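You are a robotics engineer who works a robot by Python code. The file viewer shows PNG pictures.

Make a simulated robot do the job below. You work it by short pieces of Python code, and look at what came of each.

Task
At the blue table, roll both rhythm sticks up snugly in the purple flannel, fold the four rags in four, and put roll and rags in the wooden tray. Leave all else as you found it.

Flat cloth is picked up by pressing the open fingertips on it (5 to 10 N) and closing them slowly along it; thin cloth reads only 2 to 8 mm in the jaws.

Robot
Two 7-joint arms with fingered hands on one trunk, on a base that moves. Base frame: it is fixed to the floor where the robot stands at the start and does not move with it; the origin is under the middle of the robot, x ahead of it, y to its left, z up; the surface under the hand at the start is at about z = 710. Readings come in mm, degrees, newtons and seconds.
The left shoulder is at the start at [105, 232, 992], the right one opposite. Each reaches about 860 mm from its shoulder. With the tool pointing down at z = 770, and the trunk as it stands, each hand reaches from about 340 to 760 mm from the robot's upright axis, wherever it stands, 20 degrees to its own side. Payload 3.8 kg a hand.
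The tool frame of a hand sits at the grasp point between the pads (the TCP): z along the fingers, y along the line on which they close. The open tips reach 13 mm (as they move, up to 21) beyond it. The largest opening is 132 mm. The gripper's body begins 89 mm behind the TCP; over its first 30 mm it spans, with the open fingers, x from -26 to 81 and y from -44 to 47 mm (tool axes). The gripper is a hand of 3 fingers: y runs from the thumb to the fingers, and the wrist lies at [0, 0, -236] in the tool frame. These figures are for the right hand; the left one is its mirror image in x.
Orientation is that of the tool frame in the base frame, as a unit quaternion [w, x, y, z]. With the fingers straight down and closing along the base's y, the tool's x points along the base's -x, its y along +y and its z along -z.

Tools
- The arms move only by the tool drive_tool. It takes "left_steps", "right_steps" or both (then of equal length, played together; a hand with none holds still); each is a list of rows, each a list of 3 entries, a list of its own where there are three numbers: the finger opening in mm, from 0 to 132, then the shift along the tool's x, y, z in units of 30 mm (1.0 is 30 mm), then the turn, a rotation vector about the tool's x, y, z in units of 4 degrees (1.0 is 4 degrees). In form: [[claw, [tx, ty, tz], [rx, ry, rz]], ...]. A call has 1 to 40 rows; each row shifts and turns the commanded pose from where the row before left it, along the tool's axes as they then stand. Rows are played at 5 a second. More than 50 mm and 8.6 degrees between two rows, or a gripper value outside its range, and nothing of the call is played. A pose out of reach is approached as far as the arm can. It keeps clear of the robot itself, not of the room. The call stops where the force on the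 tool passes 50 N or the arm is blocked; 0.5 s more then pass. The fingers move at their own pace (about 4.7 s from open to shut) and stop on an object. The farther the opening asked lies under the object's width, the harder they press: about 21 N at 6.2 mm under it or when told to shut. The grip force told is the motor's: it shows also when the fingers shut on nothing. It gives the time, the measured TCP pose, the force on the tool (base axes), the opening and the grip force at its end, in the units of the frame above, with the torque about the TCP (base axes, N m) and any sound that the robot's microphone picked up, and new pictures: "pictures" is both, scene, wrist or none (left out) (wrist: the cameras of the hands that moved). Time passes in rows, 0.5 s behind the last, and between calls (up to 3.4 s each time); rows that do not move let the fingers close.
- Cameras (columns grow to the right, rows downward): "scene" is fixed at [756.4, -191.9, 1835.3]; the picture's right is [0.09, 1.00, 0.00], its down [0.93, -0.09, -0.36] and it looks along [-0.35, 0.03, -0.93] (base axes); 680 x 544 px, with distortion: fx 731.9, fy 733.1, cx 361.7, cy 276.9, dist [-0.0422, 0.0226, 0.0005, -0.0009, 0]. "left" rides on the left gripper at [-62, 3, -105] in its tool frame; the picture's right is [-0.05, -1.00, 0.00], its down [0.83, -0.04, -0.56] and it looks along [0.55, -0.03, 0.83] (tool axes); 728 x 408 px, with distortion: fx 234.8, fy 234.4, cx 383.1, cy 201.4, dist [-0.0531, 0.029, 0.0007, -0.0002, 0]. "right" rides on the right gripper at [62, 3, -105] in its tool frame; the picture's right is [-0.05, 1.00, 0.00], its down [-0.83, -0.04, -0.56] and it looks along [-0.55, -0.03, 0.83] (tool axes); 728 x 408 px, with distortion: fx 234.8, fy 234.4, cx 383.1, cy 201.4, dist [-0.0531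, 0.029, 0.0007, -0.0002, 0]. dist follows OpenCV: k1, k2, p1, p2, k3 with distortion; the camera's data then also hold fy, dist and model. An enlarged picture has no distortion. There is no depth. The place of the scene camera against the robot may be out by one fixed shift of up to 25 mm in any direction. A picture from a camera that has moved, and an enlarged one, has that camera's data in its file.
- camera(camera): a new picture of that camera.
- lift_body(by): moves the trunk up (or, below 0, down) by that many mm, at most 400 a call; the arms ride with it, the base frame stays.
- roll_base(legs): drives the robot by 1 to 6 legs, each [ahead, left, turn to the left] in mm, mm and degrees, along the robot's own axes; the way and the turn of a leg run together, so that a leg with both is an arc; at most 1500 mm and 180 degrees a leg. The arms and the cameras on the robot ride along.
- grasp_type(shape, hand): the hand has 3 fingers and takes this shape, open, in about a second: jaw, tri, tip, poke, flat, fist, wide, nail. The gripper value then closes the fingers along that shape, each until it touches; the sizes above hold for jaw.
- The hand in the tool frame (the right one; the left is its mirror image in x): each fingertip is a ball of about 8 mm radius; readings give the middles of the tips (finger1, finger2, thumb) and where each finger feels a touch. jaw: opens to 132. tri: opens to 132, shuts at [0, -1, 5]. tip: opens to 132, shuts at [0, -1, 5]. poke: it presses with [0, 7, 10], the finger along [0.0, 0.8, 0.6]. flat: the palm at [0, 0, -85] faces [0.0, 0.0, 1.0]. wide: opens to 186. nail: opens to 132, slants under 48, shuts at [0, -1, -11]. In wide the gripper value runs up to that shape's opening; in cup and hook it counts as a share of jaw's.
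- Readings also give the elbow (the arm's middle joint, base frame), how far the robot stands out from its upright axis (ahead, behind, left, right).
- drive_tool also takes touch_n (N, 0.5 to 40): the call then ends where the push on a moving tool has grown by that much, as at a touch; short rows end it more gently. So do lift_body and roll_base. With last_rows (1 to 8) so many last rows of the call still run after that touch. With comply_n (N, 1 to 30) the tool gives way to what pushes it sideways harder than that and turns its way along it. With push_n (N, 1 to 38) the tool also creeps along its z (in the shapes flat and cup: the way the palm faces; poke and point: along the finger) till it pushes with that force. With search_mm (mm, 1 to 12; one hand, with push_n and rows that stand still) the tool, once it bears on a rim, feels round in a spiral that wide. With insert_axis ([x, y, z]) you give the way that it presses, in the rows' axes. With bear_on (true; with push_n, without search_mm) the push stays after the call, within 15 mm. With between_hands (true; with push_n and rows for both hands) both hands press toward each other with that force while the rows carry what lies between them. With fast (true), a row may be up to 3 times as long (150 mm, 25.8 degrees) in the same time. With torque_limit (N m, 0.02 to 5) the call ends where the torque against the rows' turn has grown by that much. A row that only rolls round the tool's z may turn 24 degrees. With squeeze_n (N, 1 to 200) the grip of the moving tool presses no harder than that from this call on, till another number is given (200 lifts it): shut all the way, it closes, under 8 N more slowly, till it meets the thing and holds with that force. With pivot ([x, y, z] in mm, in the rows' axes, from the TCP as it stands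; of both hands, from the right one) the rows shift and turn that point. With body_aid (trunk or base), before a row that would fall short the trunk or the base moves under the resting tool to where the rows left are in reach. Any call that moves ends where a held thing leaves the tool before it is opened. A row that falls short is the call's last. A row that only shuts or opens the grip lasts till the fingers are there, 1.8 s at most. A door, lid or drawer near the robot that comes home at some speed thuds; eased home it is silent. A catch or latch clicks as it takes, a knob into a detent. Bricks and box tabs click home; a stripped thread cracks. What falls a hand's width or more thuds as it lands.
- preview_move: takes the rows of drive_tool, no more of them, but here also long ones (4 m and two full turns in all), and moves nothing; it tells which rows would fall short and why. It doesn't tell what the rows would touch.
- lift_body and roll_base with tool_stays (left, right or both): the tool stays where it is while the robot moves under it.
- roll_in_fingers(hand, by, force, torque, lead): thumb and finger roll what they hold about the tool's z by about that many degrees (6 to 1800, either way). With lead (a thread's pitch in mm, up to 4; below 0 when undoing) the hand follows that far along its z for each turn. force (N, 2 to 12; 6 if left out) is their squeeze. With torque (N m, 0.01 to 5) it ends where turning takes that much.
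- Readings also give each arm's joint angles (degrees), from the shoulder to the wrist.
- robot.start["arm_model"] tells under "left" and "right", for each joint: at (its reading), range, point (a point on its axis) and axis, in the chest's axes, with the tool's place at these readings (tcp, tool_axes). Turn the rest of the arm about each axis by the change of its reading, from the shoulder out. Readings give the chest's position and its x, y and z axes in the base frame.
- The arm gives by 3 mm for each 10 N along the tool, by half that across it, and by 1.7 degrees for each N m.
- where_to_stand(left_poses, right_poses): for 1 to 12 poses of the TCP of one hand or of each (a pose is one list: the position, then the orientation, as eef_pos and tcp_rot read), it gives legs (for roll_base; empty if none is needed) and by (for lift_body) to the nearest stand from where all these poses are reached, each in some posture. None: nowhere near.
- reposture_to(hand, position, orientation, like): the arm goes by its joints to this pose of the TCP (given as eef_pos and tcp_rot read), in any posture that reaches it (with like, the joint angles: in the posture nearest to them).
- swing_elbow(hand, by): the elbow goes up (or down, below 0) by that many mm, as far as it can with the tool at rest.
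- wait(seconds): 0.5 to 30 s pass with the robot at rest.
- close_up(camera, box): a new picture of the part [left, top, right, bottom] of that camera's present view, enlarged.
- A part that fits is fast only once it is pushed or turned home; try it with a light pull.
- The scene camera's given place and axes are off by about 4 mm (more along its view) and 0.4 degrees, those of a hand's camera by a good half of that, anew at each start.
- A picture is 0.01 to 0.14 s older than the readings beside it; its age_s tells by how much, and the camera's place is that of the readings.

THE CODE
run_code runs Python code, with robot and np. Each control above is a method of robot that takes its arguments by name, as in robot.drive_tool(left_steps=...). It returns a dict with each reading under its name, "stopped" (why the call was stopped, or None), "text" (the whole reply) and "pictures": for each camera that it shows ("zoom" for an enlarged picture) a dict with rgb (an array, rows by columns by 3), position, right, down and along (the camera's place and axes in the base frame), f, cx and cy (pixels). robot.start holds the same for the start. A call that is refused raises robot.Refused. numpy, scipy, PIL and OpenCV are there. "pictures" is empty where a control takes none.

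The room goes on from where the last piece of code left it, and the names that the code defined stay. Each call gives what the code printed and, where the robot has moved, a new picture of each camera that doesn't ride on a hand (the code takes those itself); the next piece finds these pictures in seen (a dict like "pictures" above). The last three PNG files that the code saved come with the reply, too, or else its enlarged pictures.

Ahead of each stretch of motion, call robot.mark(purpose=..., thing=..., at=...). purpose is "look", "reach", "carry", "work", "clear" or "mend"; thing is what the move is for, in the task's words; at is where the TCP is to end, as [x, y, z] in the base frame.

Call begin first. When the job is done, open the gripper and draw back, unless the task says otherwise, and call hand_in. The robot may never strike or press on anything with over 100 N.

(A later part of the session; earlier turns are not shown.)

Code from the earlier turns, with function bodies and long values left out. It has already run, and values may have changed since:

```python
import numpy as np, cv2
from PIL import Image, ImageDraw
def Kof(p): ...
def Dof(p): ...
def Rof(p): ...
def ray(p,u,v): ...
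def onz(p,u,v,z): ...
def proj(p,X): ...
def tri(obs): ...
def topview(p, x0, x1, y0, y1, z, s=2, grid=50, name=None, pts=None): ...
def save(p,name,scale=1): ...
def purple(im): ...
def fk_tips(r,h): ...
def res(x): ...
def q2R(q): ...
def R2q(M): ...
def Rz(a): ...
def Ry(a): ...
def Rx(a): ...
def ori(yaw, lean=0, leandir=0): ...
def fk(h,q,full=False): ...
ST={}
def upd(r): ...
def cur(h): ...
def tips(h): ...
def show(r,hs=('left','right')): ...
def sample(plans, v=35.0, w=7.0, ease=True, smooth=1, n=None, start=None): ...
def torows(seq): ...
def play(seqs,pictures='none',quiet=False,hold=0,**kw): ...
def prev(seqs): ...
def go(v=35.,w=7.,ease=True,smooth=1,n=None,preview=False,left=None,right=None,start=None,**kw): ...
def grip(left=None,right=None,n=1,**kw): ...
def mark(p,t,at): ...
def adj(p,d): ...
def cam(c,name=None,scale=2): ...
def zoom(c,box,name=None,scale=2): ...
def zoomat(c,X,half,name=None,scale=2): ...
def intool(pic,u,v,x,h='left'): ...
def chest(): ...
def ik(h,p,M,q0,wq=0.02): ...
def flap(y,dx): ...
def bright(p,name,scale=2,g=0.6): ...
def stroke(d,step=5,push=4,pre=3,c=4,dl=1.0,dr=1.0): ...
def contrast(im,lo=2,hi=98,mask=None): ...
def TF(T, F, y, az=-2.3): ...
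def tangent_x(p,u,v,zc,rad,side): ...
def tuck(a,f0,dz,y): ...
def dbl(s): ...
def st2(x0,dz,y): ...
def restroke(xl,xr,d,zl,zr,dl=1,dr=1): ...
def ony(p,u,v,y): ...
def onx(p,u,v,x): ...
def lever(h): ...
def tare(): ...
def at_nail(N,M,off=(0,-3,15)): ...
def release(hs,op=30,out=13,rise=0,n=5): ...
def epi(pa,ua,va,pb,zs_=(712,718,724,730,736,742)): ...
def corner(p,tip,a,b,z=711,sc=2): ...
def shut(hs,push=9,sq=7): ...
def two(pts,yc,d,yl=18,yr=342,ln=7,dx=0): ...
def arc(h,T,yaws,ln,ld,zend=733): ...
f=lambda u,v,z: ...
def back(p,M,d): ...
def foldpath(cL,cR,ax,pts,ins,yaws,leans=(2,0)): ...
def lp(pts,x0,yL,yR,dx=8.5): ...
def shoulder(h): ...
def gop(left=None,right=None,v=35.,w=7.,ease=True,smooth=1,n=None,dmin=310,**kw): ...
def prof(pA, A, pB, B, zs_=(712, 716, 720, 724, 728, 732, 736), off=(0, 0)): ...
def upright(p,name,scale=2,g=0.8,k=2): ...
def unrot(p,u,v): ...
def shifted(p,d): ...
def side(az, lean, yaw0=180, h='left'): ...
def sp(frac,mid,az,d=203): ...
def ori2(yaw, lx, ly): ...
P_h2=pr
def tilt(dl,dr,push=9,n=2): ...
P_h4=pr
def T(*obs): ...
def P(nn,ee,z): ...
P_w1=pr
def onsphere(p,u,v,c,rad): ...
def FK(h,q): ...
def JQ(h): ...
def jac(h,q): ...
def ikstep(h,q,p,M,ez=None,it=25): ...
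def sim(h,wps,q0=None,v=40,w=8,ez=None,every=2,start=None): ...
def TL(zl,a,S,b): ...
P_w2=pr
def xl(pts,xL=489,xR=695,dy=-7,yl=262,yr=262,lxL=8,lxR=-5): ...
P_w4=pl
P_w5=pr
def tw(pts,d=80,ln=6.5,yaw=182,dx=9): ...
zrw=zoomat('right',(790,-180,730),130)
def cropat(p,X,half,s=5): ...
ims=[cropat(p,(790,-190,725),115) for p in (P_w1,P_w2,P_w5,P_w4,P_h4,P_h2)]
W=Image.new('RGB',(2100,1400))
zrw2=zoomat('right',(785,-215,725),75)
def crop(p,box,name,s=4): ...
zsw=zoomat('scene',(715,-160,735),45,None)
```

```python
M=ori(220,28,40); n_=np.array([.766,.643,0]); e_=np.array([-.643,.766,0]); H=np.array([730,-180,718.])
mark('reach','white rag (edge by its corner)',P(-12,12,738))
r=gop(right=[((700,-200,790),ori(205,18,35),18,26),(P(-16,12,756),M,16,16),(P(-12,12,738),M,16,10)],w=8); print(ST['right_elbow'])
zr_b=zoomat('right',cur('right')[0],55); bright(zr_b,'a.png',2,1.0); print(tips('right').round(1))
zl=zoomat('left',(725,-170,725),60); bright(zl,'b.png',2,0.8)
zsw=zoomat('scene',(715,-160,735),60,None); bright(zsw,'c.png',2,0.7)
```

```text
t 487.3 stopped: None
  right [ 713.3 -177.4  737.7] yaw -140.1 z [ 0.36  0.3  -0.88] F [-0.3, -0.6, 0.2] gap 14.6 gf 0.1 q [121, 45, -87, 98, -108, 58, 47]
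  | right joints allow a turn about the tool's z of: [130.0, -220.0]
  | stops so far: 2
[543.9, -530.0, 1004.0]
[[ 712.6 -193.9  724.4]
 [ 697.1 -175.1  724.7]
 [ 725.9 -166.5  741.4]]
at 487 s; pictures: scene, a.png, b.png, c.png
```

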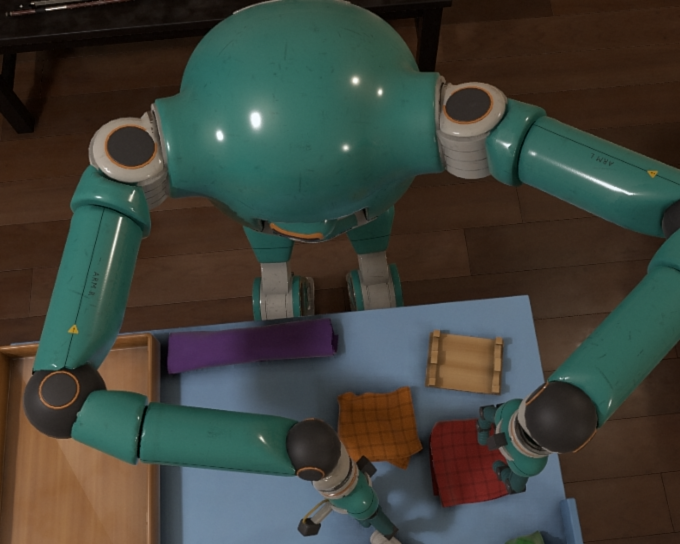

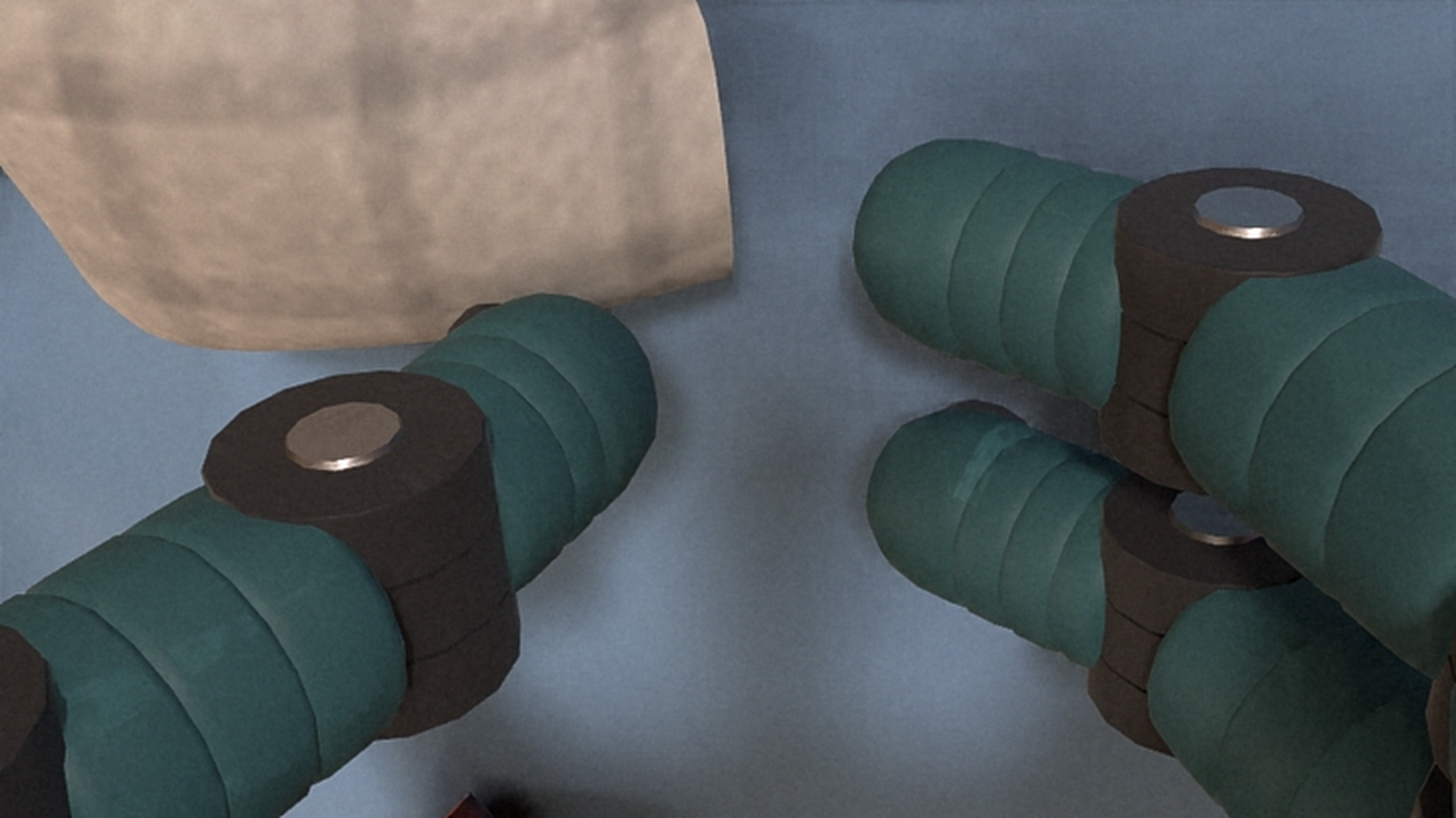

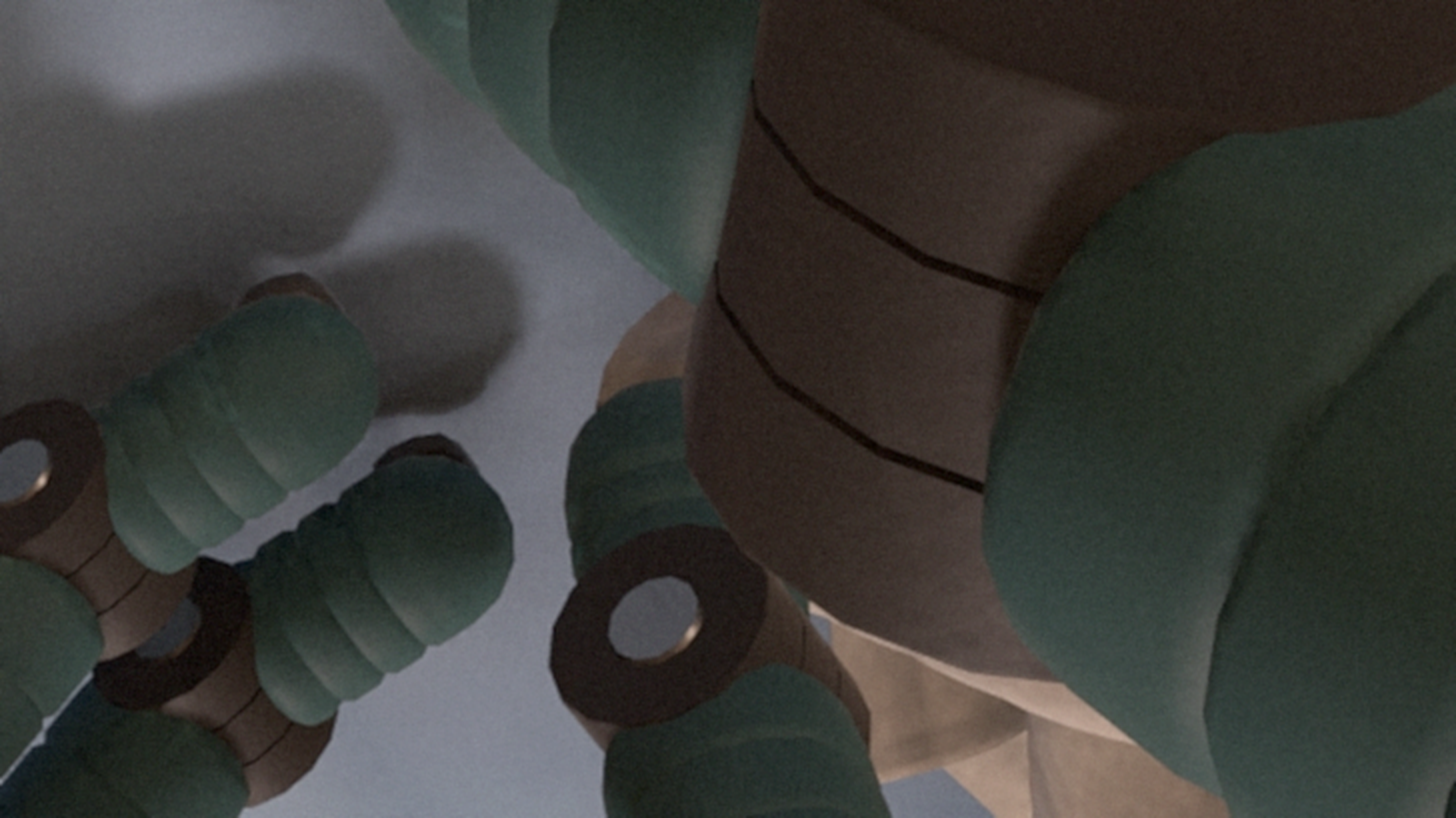

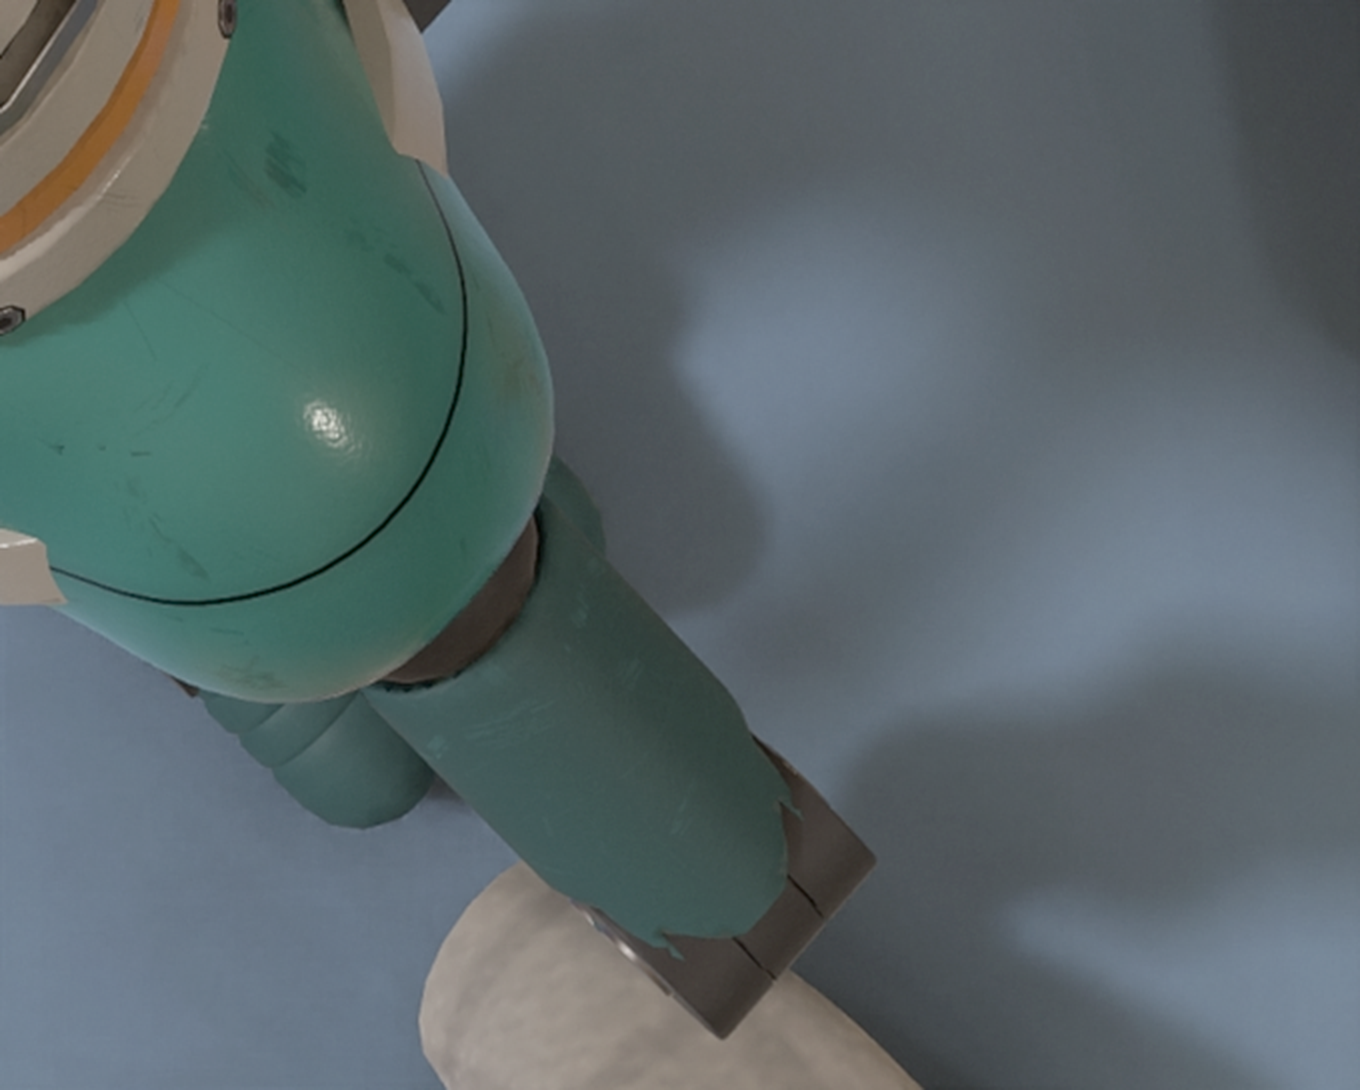

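```python
zr_c=zoomat('right',(738,-185,722),50); bright(zr_c,'a.png',2,1.0)
print('b',T((zr_b,733,275),(zrw,1113,345)),T((zr_b,733,275),(P_h4,281,421)))
pr=cam('right','b.png')
```

```text
b (array([ 722.9, -167.3,  713.8]), [1.0, 1.0]) (array([ 721.4, -172.1,  721.8]), [1.8, 1.8])
at 487 s; pictures: a.png, b.png
```

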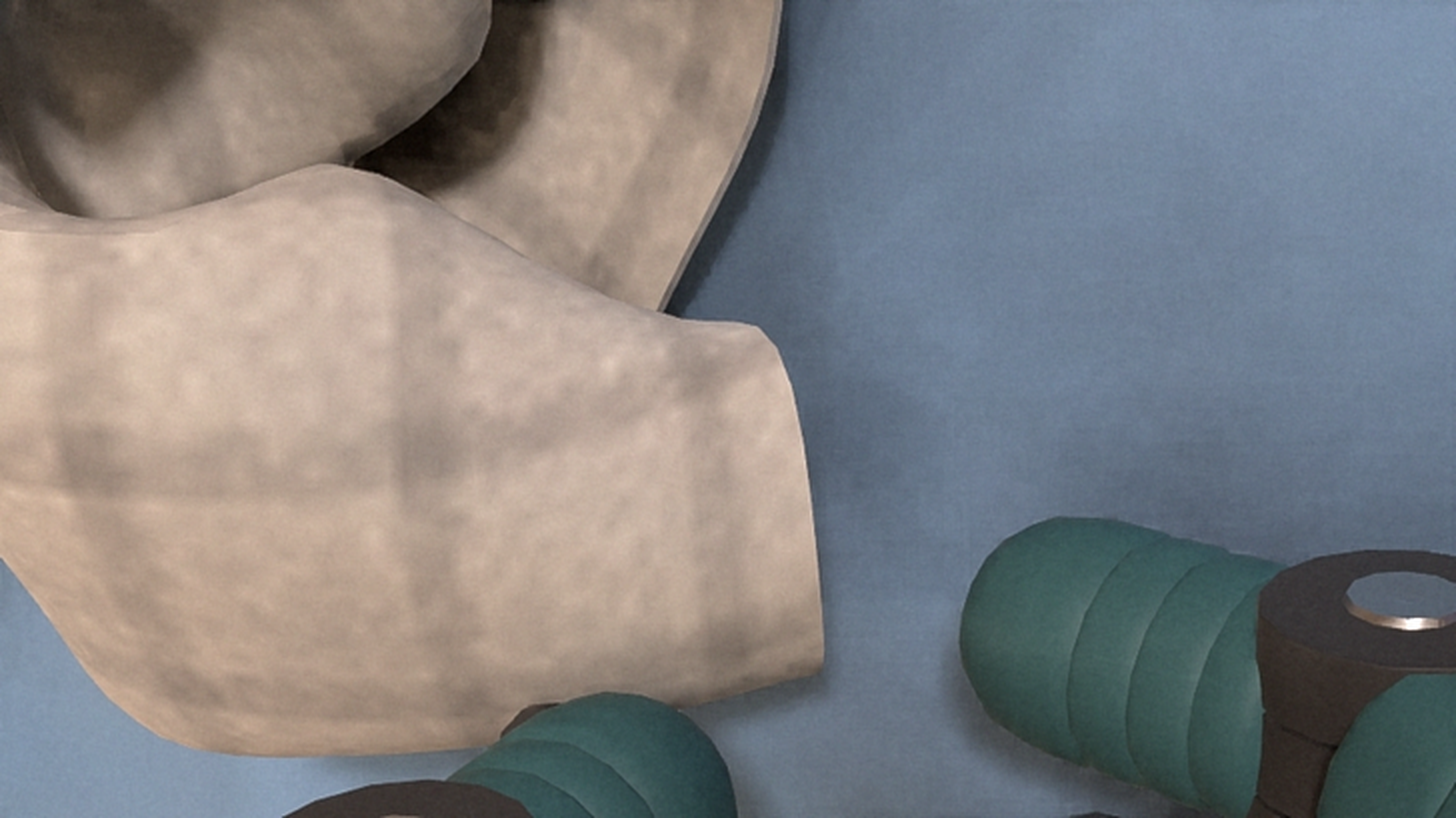

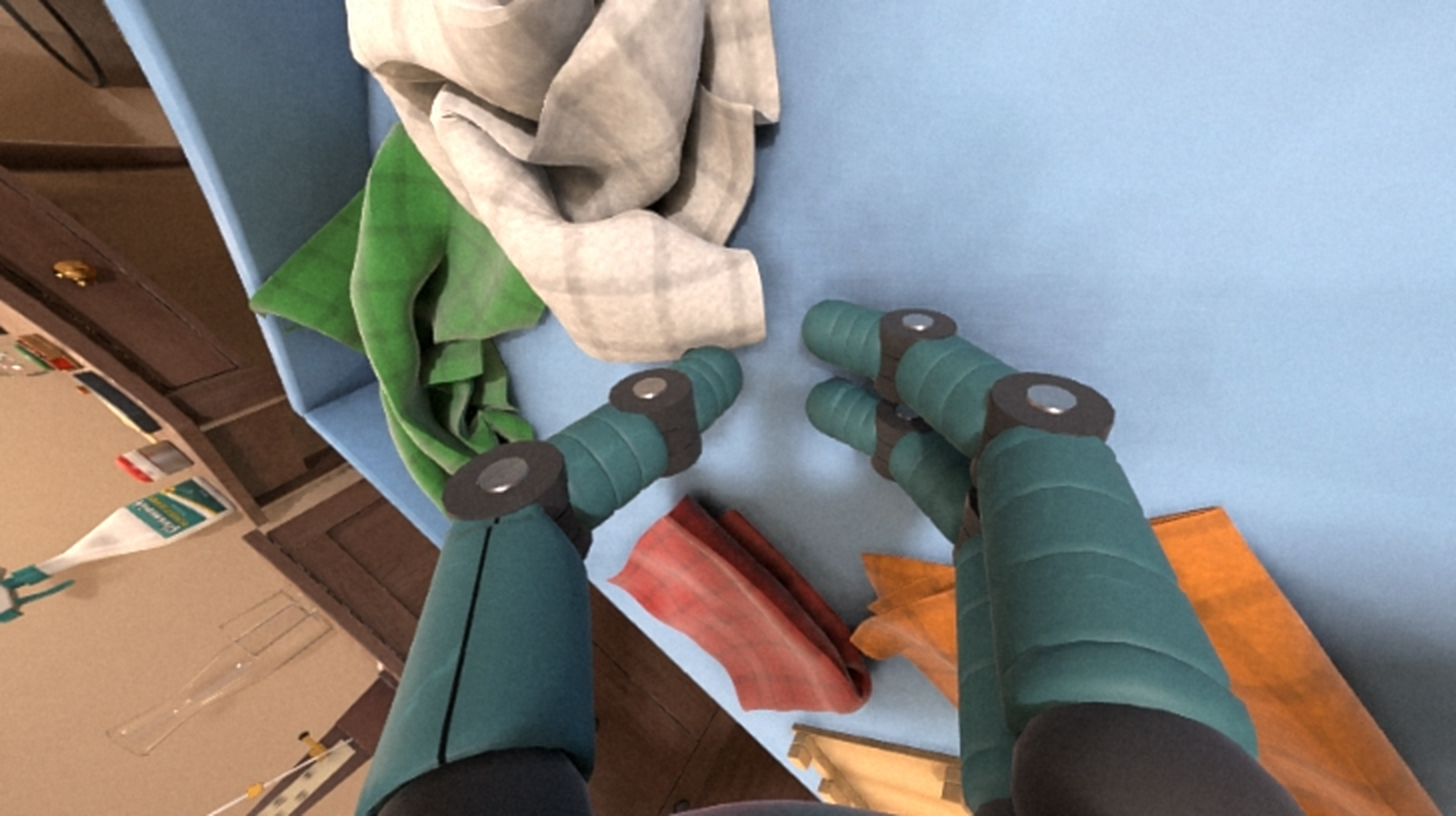

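```python
for a in [(500,350),(560,410),(640,455),(740,485),(840,490),(885,485)]:
    u,v=60+a[0]/4,300+a[1]/4; best=None
    for b in np.linspace(0,1,30):
        pts=np.array([(760,328),(778,345),(795,400),(810,500),(820,600),(824,668)]); k=b*5; i=min(4,int(k)); q=pts[i]+(pts[i+1]-pts[i])*(k-i)
        X,e=T((P_h4,u,v),(zr_c,*q))
        if best is None or e[0]<best[1][0]: best=(X,e,q.round())
    print(a,best)
print('corner',onz(P_h4,(60+962/4)/2,(300+552/4)/2,712).round(1),'W1 edge',onz(zr_c,700/2,250/2,715).round(1))
```

```text
(500, 350) (array([ 731.9, -191.9,  728.6]), [0.1, 0.1], array([801., 441.]))
(560, 410) (array([ 724.8, -188.4,  732.7]), [0.1, 0.1], array([818., 579.]))
(640, 455) (array([ 720.6, -184.2,  733.6]), [0.1, 0.1], array([824., 668.]))
(740, 485) (array([ 720.9, -179.1,  729.7]), [1.5, 1.5], array([824., 668.]))
(840, 490) (array([ 721.3, -174.2,  724.4]), [2.0, 2.0], array([824., 668.]))
(885, 485) (array([ 721.5, -172.1,  721.6]), [1.9, 1.9], array([824., 668.]))
corner [ 742.4 -150.3  712. ] W1 edge [ 748.7 -188.3  715. ]
at 487 s; pictures: none, as the robot has not moved
```

```python
tp=tips('right'); offR=tp[0]-onz(zsw,355/2,757/2,tp[0][2]); print(offR.round(1)); S=shifted(zsw,offR)
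def curve(pts,n=60):
    pts=np.array(pts,float); t=np.linspace(0,len(pts)-1,n); return np.stack([np.interp(t,range(len(pts)),pts[:,i]) for i in(0,1)],1)
def cross(S,b,p,cv):
    return min((T((S,*b),(p,*q))+(q.round(),) for q in cv),key=lambda t:t[1][0])
c1=curve([(760,328),(778,345),(795,400),(810,500),(820,600),(824,668)])
c2=curve([(60+u/4,300+v/4) for u,v in [(500,350),(560,410),(640,455),(740,485),(840,490),(885,485)]])
for b in [(520,865),(480,890),(445,935),(422,1000),(425,1045)]:
    print(b,cross(S,b,zr_c,c1),cross(S,b,P_h4,c2))
```

```text
[ 8.6 -5.3 -0. ]
(520, 865) (array([ 723.5, -180.1,  725.1]), [0.1, 0.1], array([821., 622.])) (array([ 723.6, -180.2,  730.9]), [0.0, 0.0], array([231., 417.]))
(480, 890) (array([ 725.3, -183.9,  727.1]), [0.1, 0.1], array([818., 581.])) (array([ 725.3, -184.1,  731.7]), [0.1, 0.1], array([214., 410.]))
(445, 935) (array([ 728.7, -187.4,  727. ]), [0.0, 0.0], array([811., 514.])) (array([ 728.7, -187.5,  730.8]), [0.0, 0.0], array([199., 401.]))
(422, 1000) (array([ 733.8, -190.1,  724.1]), [0.0, 0.0], array([798., 420.])) (array([ 733.9, -190.1,  727.9]), [0.0, 0.0], array([188., 390.]))
(425, 1045) (array([ 737.6, -190.2,  720.7]), [0.0, 0.0], array([784., 365.])) (array([ 737.6, -190. ,  726.1]), [0.2, 0.2], array([185., 388.]))
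at 487 s; pictures: none, as the robot has not moved
```

```python
M=ori(220,34,40); H=np.array([727,-181,718.])
mark('reach','white rag (edge by its corner)',P(5,11.5,733.5))
r=gop(right=[(P(-7,11.5,734),M,16,7),(P(5,11.5,733.5),M,16,6)],smooth=0)
zr_c=zoomat('right',cur('right')[0],55); bright(zr_c,'a.png',2,1.0); print(tips('right').round(1))
```

```text
t 488.4 stopped: None
  right [ 723.7 -169.3  733.3] yaw -140.0 z [ 0.43  0.36 -0.83] F [-0.4, -0.7, 0.5] gap 14.6 gf 0.1 q [121, 46, -88, 99, -116, 53, 52]
  | right joints allow a turn about the tool's z of: [170.0, -270.0]
  | stops so far: 2
[[ 724.1 -184.9  719. ]
 [ 708.5 -166.1  719.3]
 [ 736.  -158.6  738.7]]
at 488 s; pictures: scene, a.png
```

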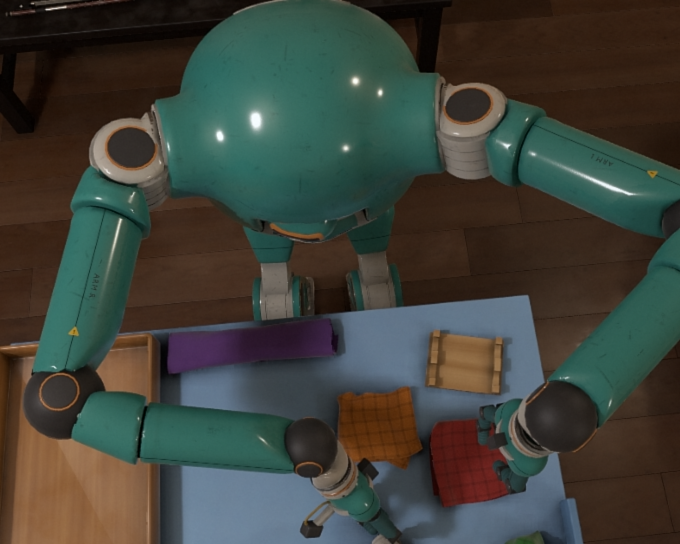

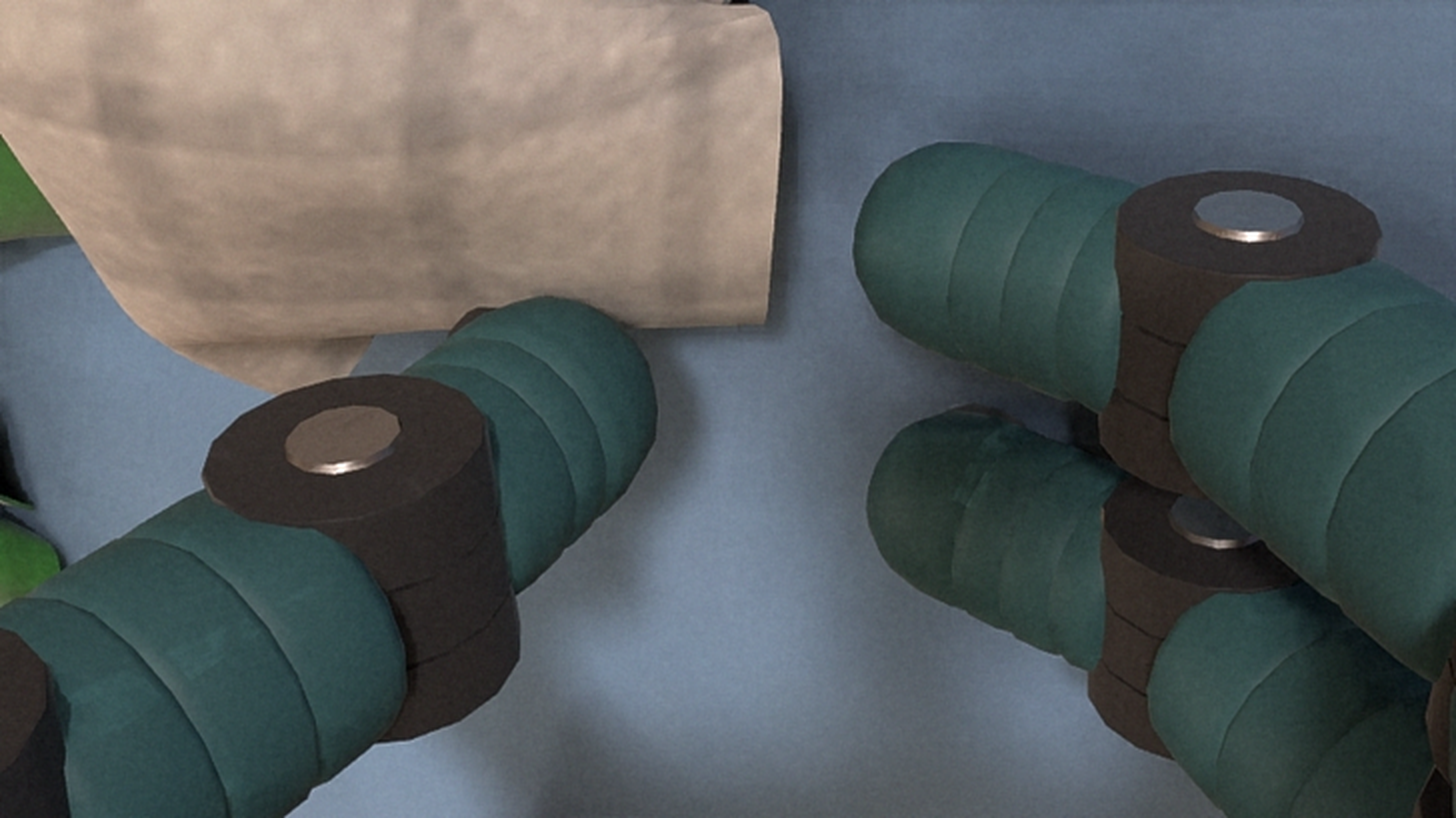

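```python
import inspect
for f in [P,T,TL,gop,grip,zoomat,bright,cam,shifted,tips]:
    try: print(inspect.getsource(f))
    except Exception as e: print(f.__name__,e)
print(cur('right'),tips('right'))
pr=cam('right','r_now')
ps=cam('scene','s_now')
```

```text
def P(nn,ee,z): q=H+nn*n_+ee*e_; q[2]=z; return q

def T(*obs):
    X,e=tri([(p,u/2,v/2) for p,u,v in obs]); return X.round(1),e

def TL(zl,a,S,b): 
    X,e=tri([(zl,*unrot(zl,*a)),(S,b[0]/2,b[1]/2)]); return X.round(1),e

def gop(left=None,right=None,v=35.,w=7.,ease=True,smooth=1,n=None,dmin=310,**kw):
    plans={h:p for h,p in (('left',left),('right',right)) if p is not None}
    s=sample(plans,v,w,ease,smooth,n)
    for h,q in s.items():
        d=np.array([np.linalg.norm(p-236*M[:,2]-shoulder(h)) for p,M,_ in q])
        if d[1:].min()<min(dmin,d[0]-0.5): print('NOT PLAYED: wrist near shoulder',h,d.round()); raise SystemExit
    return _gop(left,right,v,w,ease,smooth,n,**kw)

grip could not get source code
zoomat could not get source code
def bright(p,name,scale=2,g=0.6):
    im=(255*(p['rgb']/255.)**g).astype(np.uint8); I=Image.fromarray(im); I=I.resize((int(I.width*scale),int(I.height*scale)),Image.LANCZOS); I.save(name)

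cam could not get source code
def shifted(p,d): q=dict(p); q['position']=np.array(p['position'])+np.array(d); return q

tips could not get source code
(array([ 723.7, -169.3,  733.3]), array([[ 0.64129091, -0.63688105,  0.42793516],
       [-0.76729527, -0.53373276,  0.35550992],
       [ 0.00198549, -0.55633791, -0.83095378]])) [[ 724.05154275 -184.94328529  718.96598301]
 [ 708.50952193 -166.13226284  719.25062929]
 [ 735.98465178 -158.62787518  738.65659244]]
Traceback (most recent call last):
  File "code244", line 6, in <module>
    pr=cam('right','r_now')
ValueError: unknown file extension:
at 488 s; pictures: none, as the robot has not moved
```

```python
pr=cam('right','r_now.png'); bright(pr,'r_now.png',2,0.8)
import os
print(os.getcwd())
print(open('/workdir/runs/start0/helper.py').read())
```

```text
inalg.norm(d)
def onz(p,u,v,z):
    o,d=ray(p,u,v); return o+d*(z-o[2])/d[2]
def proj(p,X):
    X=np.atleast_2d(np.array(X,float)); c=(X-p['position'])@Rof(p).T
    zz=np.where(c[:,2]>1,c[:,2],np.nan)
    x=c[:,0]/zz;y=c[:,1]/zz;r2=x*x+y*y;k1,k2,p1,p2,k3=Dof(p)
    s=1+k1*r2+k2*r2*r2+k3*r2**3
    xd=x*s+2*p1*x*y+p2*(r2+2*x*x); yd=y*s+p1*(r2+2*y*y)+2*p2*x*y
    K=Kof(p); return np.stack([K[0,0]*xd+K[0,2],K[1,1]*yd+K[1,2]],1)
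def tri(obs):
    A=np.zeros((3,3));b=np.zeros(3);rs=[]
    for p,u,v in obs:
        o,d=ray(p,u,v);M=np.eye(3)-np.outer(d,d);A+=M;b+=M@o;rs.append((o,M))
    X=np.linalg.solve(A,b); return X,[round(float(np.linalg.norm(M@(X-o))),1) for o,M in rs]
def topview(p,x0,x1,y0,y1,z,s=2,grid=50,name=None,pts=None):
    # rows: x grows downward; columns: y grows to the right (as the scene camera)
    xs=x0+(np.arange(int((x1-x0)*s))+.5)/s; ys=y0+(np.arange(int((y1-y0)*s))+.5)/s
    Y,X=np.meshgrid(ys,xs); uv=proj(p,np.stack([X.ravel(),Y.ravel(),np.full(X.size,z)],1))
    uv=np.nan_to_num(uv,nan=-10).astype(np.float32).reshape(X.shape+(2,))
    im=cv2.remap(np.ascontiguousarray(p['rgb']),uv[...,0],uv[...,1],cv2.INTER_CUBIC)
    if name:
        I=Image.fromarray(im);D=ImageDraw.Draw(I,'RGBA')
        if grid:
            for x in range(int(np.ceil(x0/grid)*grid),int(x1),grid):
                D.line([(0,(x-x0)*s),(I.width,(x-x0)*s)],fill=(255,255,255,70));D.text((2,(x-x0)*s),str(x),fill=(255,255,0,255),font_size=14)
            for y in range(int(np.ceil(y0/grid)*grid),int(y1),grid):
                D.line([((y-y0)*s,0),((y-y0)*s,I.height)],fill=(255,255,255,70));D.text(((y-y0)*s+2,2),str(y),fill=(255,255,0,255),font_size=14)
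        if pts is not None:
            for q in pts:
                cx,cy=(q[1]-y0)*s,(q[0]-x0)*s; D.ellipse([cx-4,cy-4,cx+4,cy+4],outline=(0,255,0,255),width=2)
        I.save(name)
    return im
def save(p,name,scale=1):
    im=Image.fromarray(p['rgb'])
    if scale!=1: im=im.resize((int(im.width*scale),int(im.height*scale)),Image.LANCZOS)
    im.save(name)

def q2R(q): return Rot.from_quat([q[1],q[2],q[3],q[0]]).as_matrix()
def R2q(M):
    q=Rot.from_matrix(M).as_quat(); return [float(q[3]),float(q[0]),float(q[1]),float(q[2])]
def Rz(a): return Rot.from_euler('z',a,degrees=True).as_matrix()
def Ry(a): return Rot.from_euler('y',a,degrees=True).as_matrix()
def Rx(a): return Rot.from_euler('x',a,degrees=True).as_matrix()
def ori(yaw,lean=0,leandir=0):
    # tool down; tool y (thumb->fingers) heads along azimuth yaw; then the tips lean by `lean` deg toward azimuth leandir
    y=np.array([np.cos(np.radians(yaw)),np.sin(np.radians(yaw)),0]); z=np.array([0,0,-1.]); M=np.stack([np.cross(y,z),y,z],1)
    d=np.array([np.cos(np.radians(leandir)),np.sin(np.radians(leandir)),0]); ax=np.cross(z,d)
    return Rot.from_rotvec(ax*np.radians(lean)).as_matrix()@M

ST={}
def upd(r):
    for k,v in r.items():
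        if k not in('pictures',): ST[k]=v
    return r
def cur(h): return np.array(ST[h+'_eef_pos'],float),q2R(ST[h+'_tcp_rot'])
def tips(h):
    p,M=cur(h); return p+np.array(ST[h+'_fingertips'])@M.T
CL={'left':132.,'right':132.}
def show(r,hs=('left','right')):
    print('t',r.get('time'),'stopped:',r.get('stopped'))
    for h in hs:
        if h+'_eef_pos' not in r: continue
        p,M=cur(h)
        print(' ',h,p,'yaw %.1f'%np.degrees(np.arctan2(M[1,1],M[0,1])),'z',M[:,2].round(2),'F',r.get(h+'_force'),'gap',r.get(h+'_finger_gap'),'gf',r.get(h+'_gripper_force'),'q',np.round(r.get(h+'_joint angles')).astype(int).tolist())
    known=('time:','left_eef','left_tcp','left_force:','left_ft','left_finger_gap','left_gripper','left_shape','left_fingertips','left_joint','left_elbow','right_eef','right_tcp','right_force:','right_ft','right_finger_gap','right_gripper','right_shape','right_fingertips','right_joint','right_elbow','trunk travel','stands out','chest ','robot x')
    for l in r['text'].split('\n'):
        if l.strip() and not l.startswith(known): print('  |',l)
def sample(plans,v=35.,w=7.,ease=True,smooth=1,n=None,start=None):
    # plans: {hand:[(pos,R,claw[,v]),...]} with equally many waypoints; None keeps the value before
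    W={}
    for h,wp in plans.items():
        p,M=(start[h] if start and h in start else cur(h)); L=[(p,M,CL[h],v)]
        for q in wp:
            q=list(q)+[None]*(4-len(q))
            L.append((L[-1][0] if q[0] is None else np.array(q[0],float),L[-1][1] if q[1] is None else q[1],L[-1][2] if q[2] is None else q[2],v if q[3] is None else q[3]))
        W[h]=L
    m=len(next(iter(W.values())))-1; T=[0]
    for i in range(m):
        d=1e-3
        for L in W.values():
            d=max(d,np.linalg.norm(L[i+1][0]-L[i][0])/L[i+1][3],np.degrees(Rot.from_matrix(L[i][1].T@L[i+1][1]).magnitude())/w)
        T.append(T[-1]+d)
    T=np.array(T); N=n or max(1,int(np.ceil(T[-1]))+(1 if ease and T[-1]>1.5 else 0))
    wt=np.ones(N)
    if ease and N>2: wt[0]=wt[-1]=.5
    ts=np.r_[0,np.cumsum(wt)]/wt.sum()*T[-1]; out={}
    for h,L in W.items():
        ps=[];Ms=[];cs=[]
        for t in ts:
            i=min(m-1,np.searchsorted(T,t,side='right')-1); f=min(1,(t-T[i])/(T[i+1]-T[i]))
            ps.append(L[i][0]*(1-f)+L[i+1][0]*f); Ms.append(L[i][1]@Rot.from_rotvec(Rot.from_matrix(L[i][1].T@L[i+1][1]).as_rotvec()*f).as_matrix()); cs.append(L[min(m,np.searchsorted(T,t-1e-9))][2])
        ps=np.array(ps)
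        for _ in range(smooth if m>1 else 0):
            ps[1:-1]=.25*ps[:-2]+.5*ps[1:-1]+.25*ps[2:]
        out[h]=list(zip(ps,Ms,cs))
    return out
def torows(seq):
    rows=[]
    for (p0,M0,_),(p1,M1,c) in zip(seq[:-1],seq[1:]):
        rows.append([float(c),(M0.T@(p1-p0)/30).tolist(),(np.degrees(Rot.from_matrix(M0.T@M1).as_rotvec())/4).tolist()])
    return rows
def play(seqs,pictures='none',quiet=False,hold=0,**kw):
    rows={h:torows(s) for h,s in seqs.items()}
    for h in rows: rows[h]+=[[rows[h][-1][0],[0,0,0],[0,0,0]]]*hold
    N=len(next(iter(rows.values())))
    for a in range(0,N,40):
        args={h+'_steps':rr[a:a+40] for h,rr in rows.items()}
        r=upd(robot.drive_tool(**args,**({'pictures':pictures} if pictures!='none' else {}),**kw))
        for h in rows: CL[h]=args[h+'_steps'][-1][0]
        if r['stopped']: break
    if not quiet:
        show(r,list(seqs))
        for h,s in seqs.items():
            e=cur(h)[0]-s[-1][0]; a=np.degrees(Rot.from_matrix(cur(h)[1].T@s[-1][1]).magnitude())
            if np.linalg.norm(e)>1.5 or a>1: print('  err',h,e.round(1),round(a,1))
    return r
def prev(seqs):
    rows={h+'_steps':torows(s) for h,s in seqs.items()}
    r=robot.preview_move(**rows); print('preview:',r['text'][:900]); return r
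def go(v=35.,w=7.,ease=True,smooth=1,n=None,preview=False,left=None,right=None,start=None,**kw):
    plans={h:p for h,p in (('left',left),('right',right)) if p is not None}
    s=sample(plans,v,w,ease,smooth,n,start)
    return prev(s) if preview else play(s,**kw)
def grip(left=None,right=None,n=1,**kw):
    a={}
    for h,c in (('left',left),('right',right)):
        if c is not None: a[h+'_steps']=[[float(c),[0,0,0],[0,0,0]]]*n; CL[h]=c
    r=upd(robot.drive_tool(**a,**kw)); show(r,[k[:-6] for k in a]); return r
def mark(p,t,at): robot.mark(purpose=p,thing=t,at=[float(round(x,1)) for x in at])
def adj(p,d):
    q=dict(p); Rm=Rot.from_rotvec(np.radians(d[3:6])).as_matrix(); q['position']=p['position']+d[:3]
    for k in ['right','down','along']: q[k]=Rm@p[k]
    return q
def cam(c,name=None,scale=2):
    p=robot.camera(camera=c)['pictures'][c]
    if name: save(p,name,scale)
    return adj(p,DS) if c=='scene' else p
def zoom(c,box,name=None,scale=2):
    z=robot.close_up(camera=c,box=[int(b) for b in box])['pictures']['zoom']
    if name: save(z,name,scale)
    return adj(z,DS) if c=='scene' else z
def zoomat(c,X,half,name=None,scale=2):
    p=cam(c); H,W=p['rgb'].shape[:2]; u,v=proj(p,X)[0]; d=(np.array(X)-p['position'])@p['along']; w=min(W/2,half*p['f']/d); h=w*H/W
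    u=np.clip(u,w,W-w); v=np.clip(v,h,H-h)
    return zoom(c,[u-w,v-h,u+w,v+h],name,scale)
at 488 s; pictures: r_now.png
```

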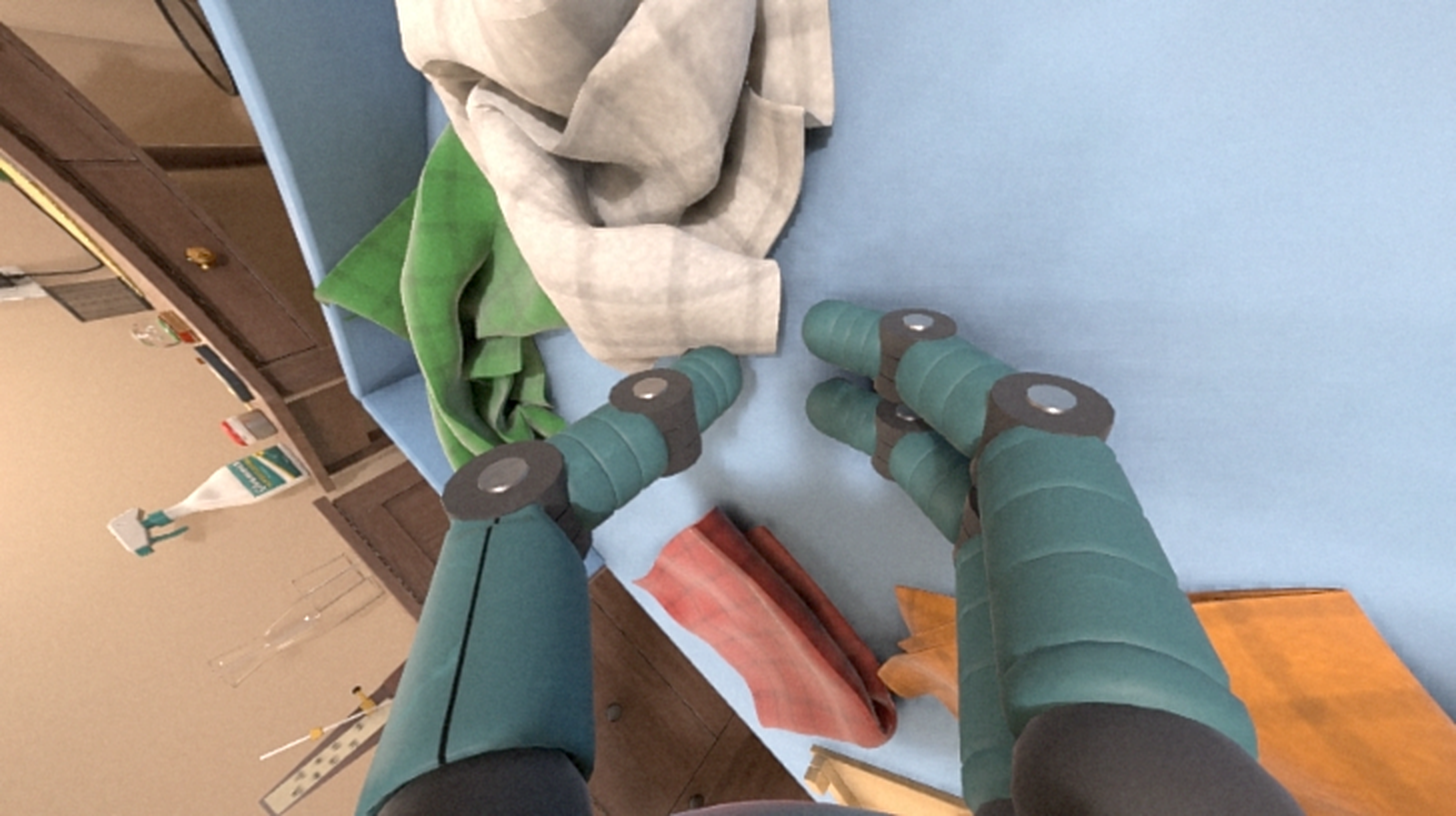

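```python
zr=zoomat('right',(730,-180,722),60,'zr.png')
zl=zoomat('left',(730,-180,722),70,'zl.png')
zs=zoomat('scene',(730,-180,722),70,'zs.png')
print(proj(zr,tips('right'))*2, proj(zl,tips('right'))*2, zr['position'], zl['position'])
```

```text
[[824.56253326 420.69561449]
 [816.70306116 665.49455552]
 [451.4292034  579.34281783]] [[657.51853744 415.75605533]
 [547.26514221 265.17715901]
 [883.02793349 389.26498723]] [ 716.8 -256.   817.8] [632.9  63.4 966.1]
at 488 s; pictures: zr.png, zl.png, zs.png
```

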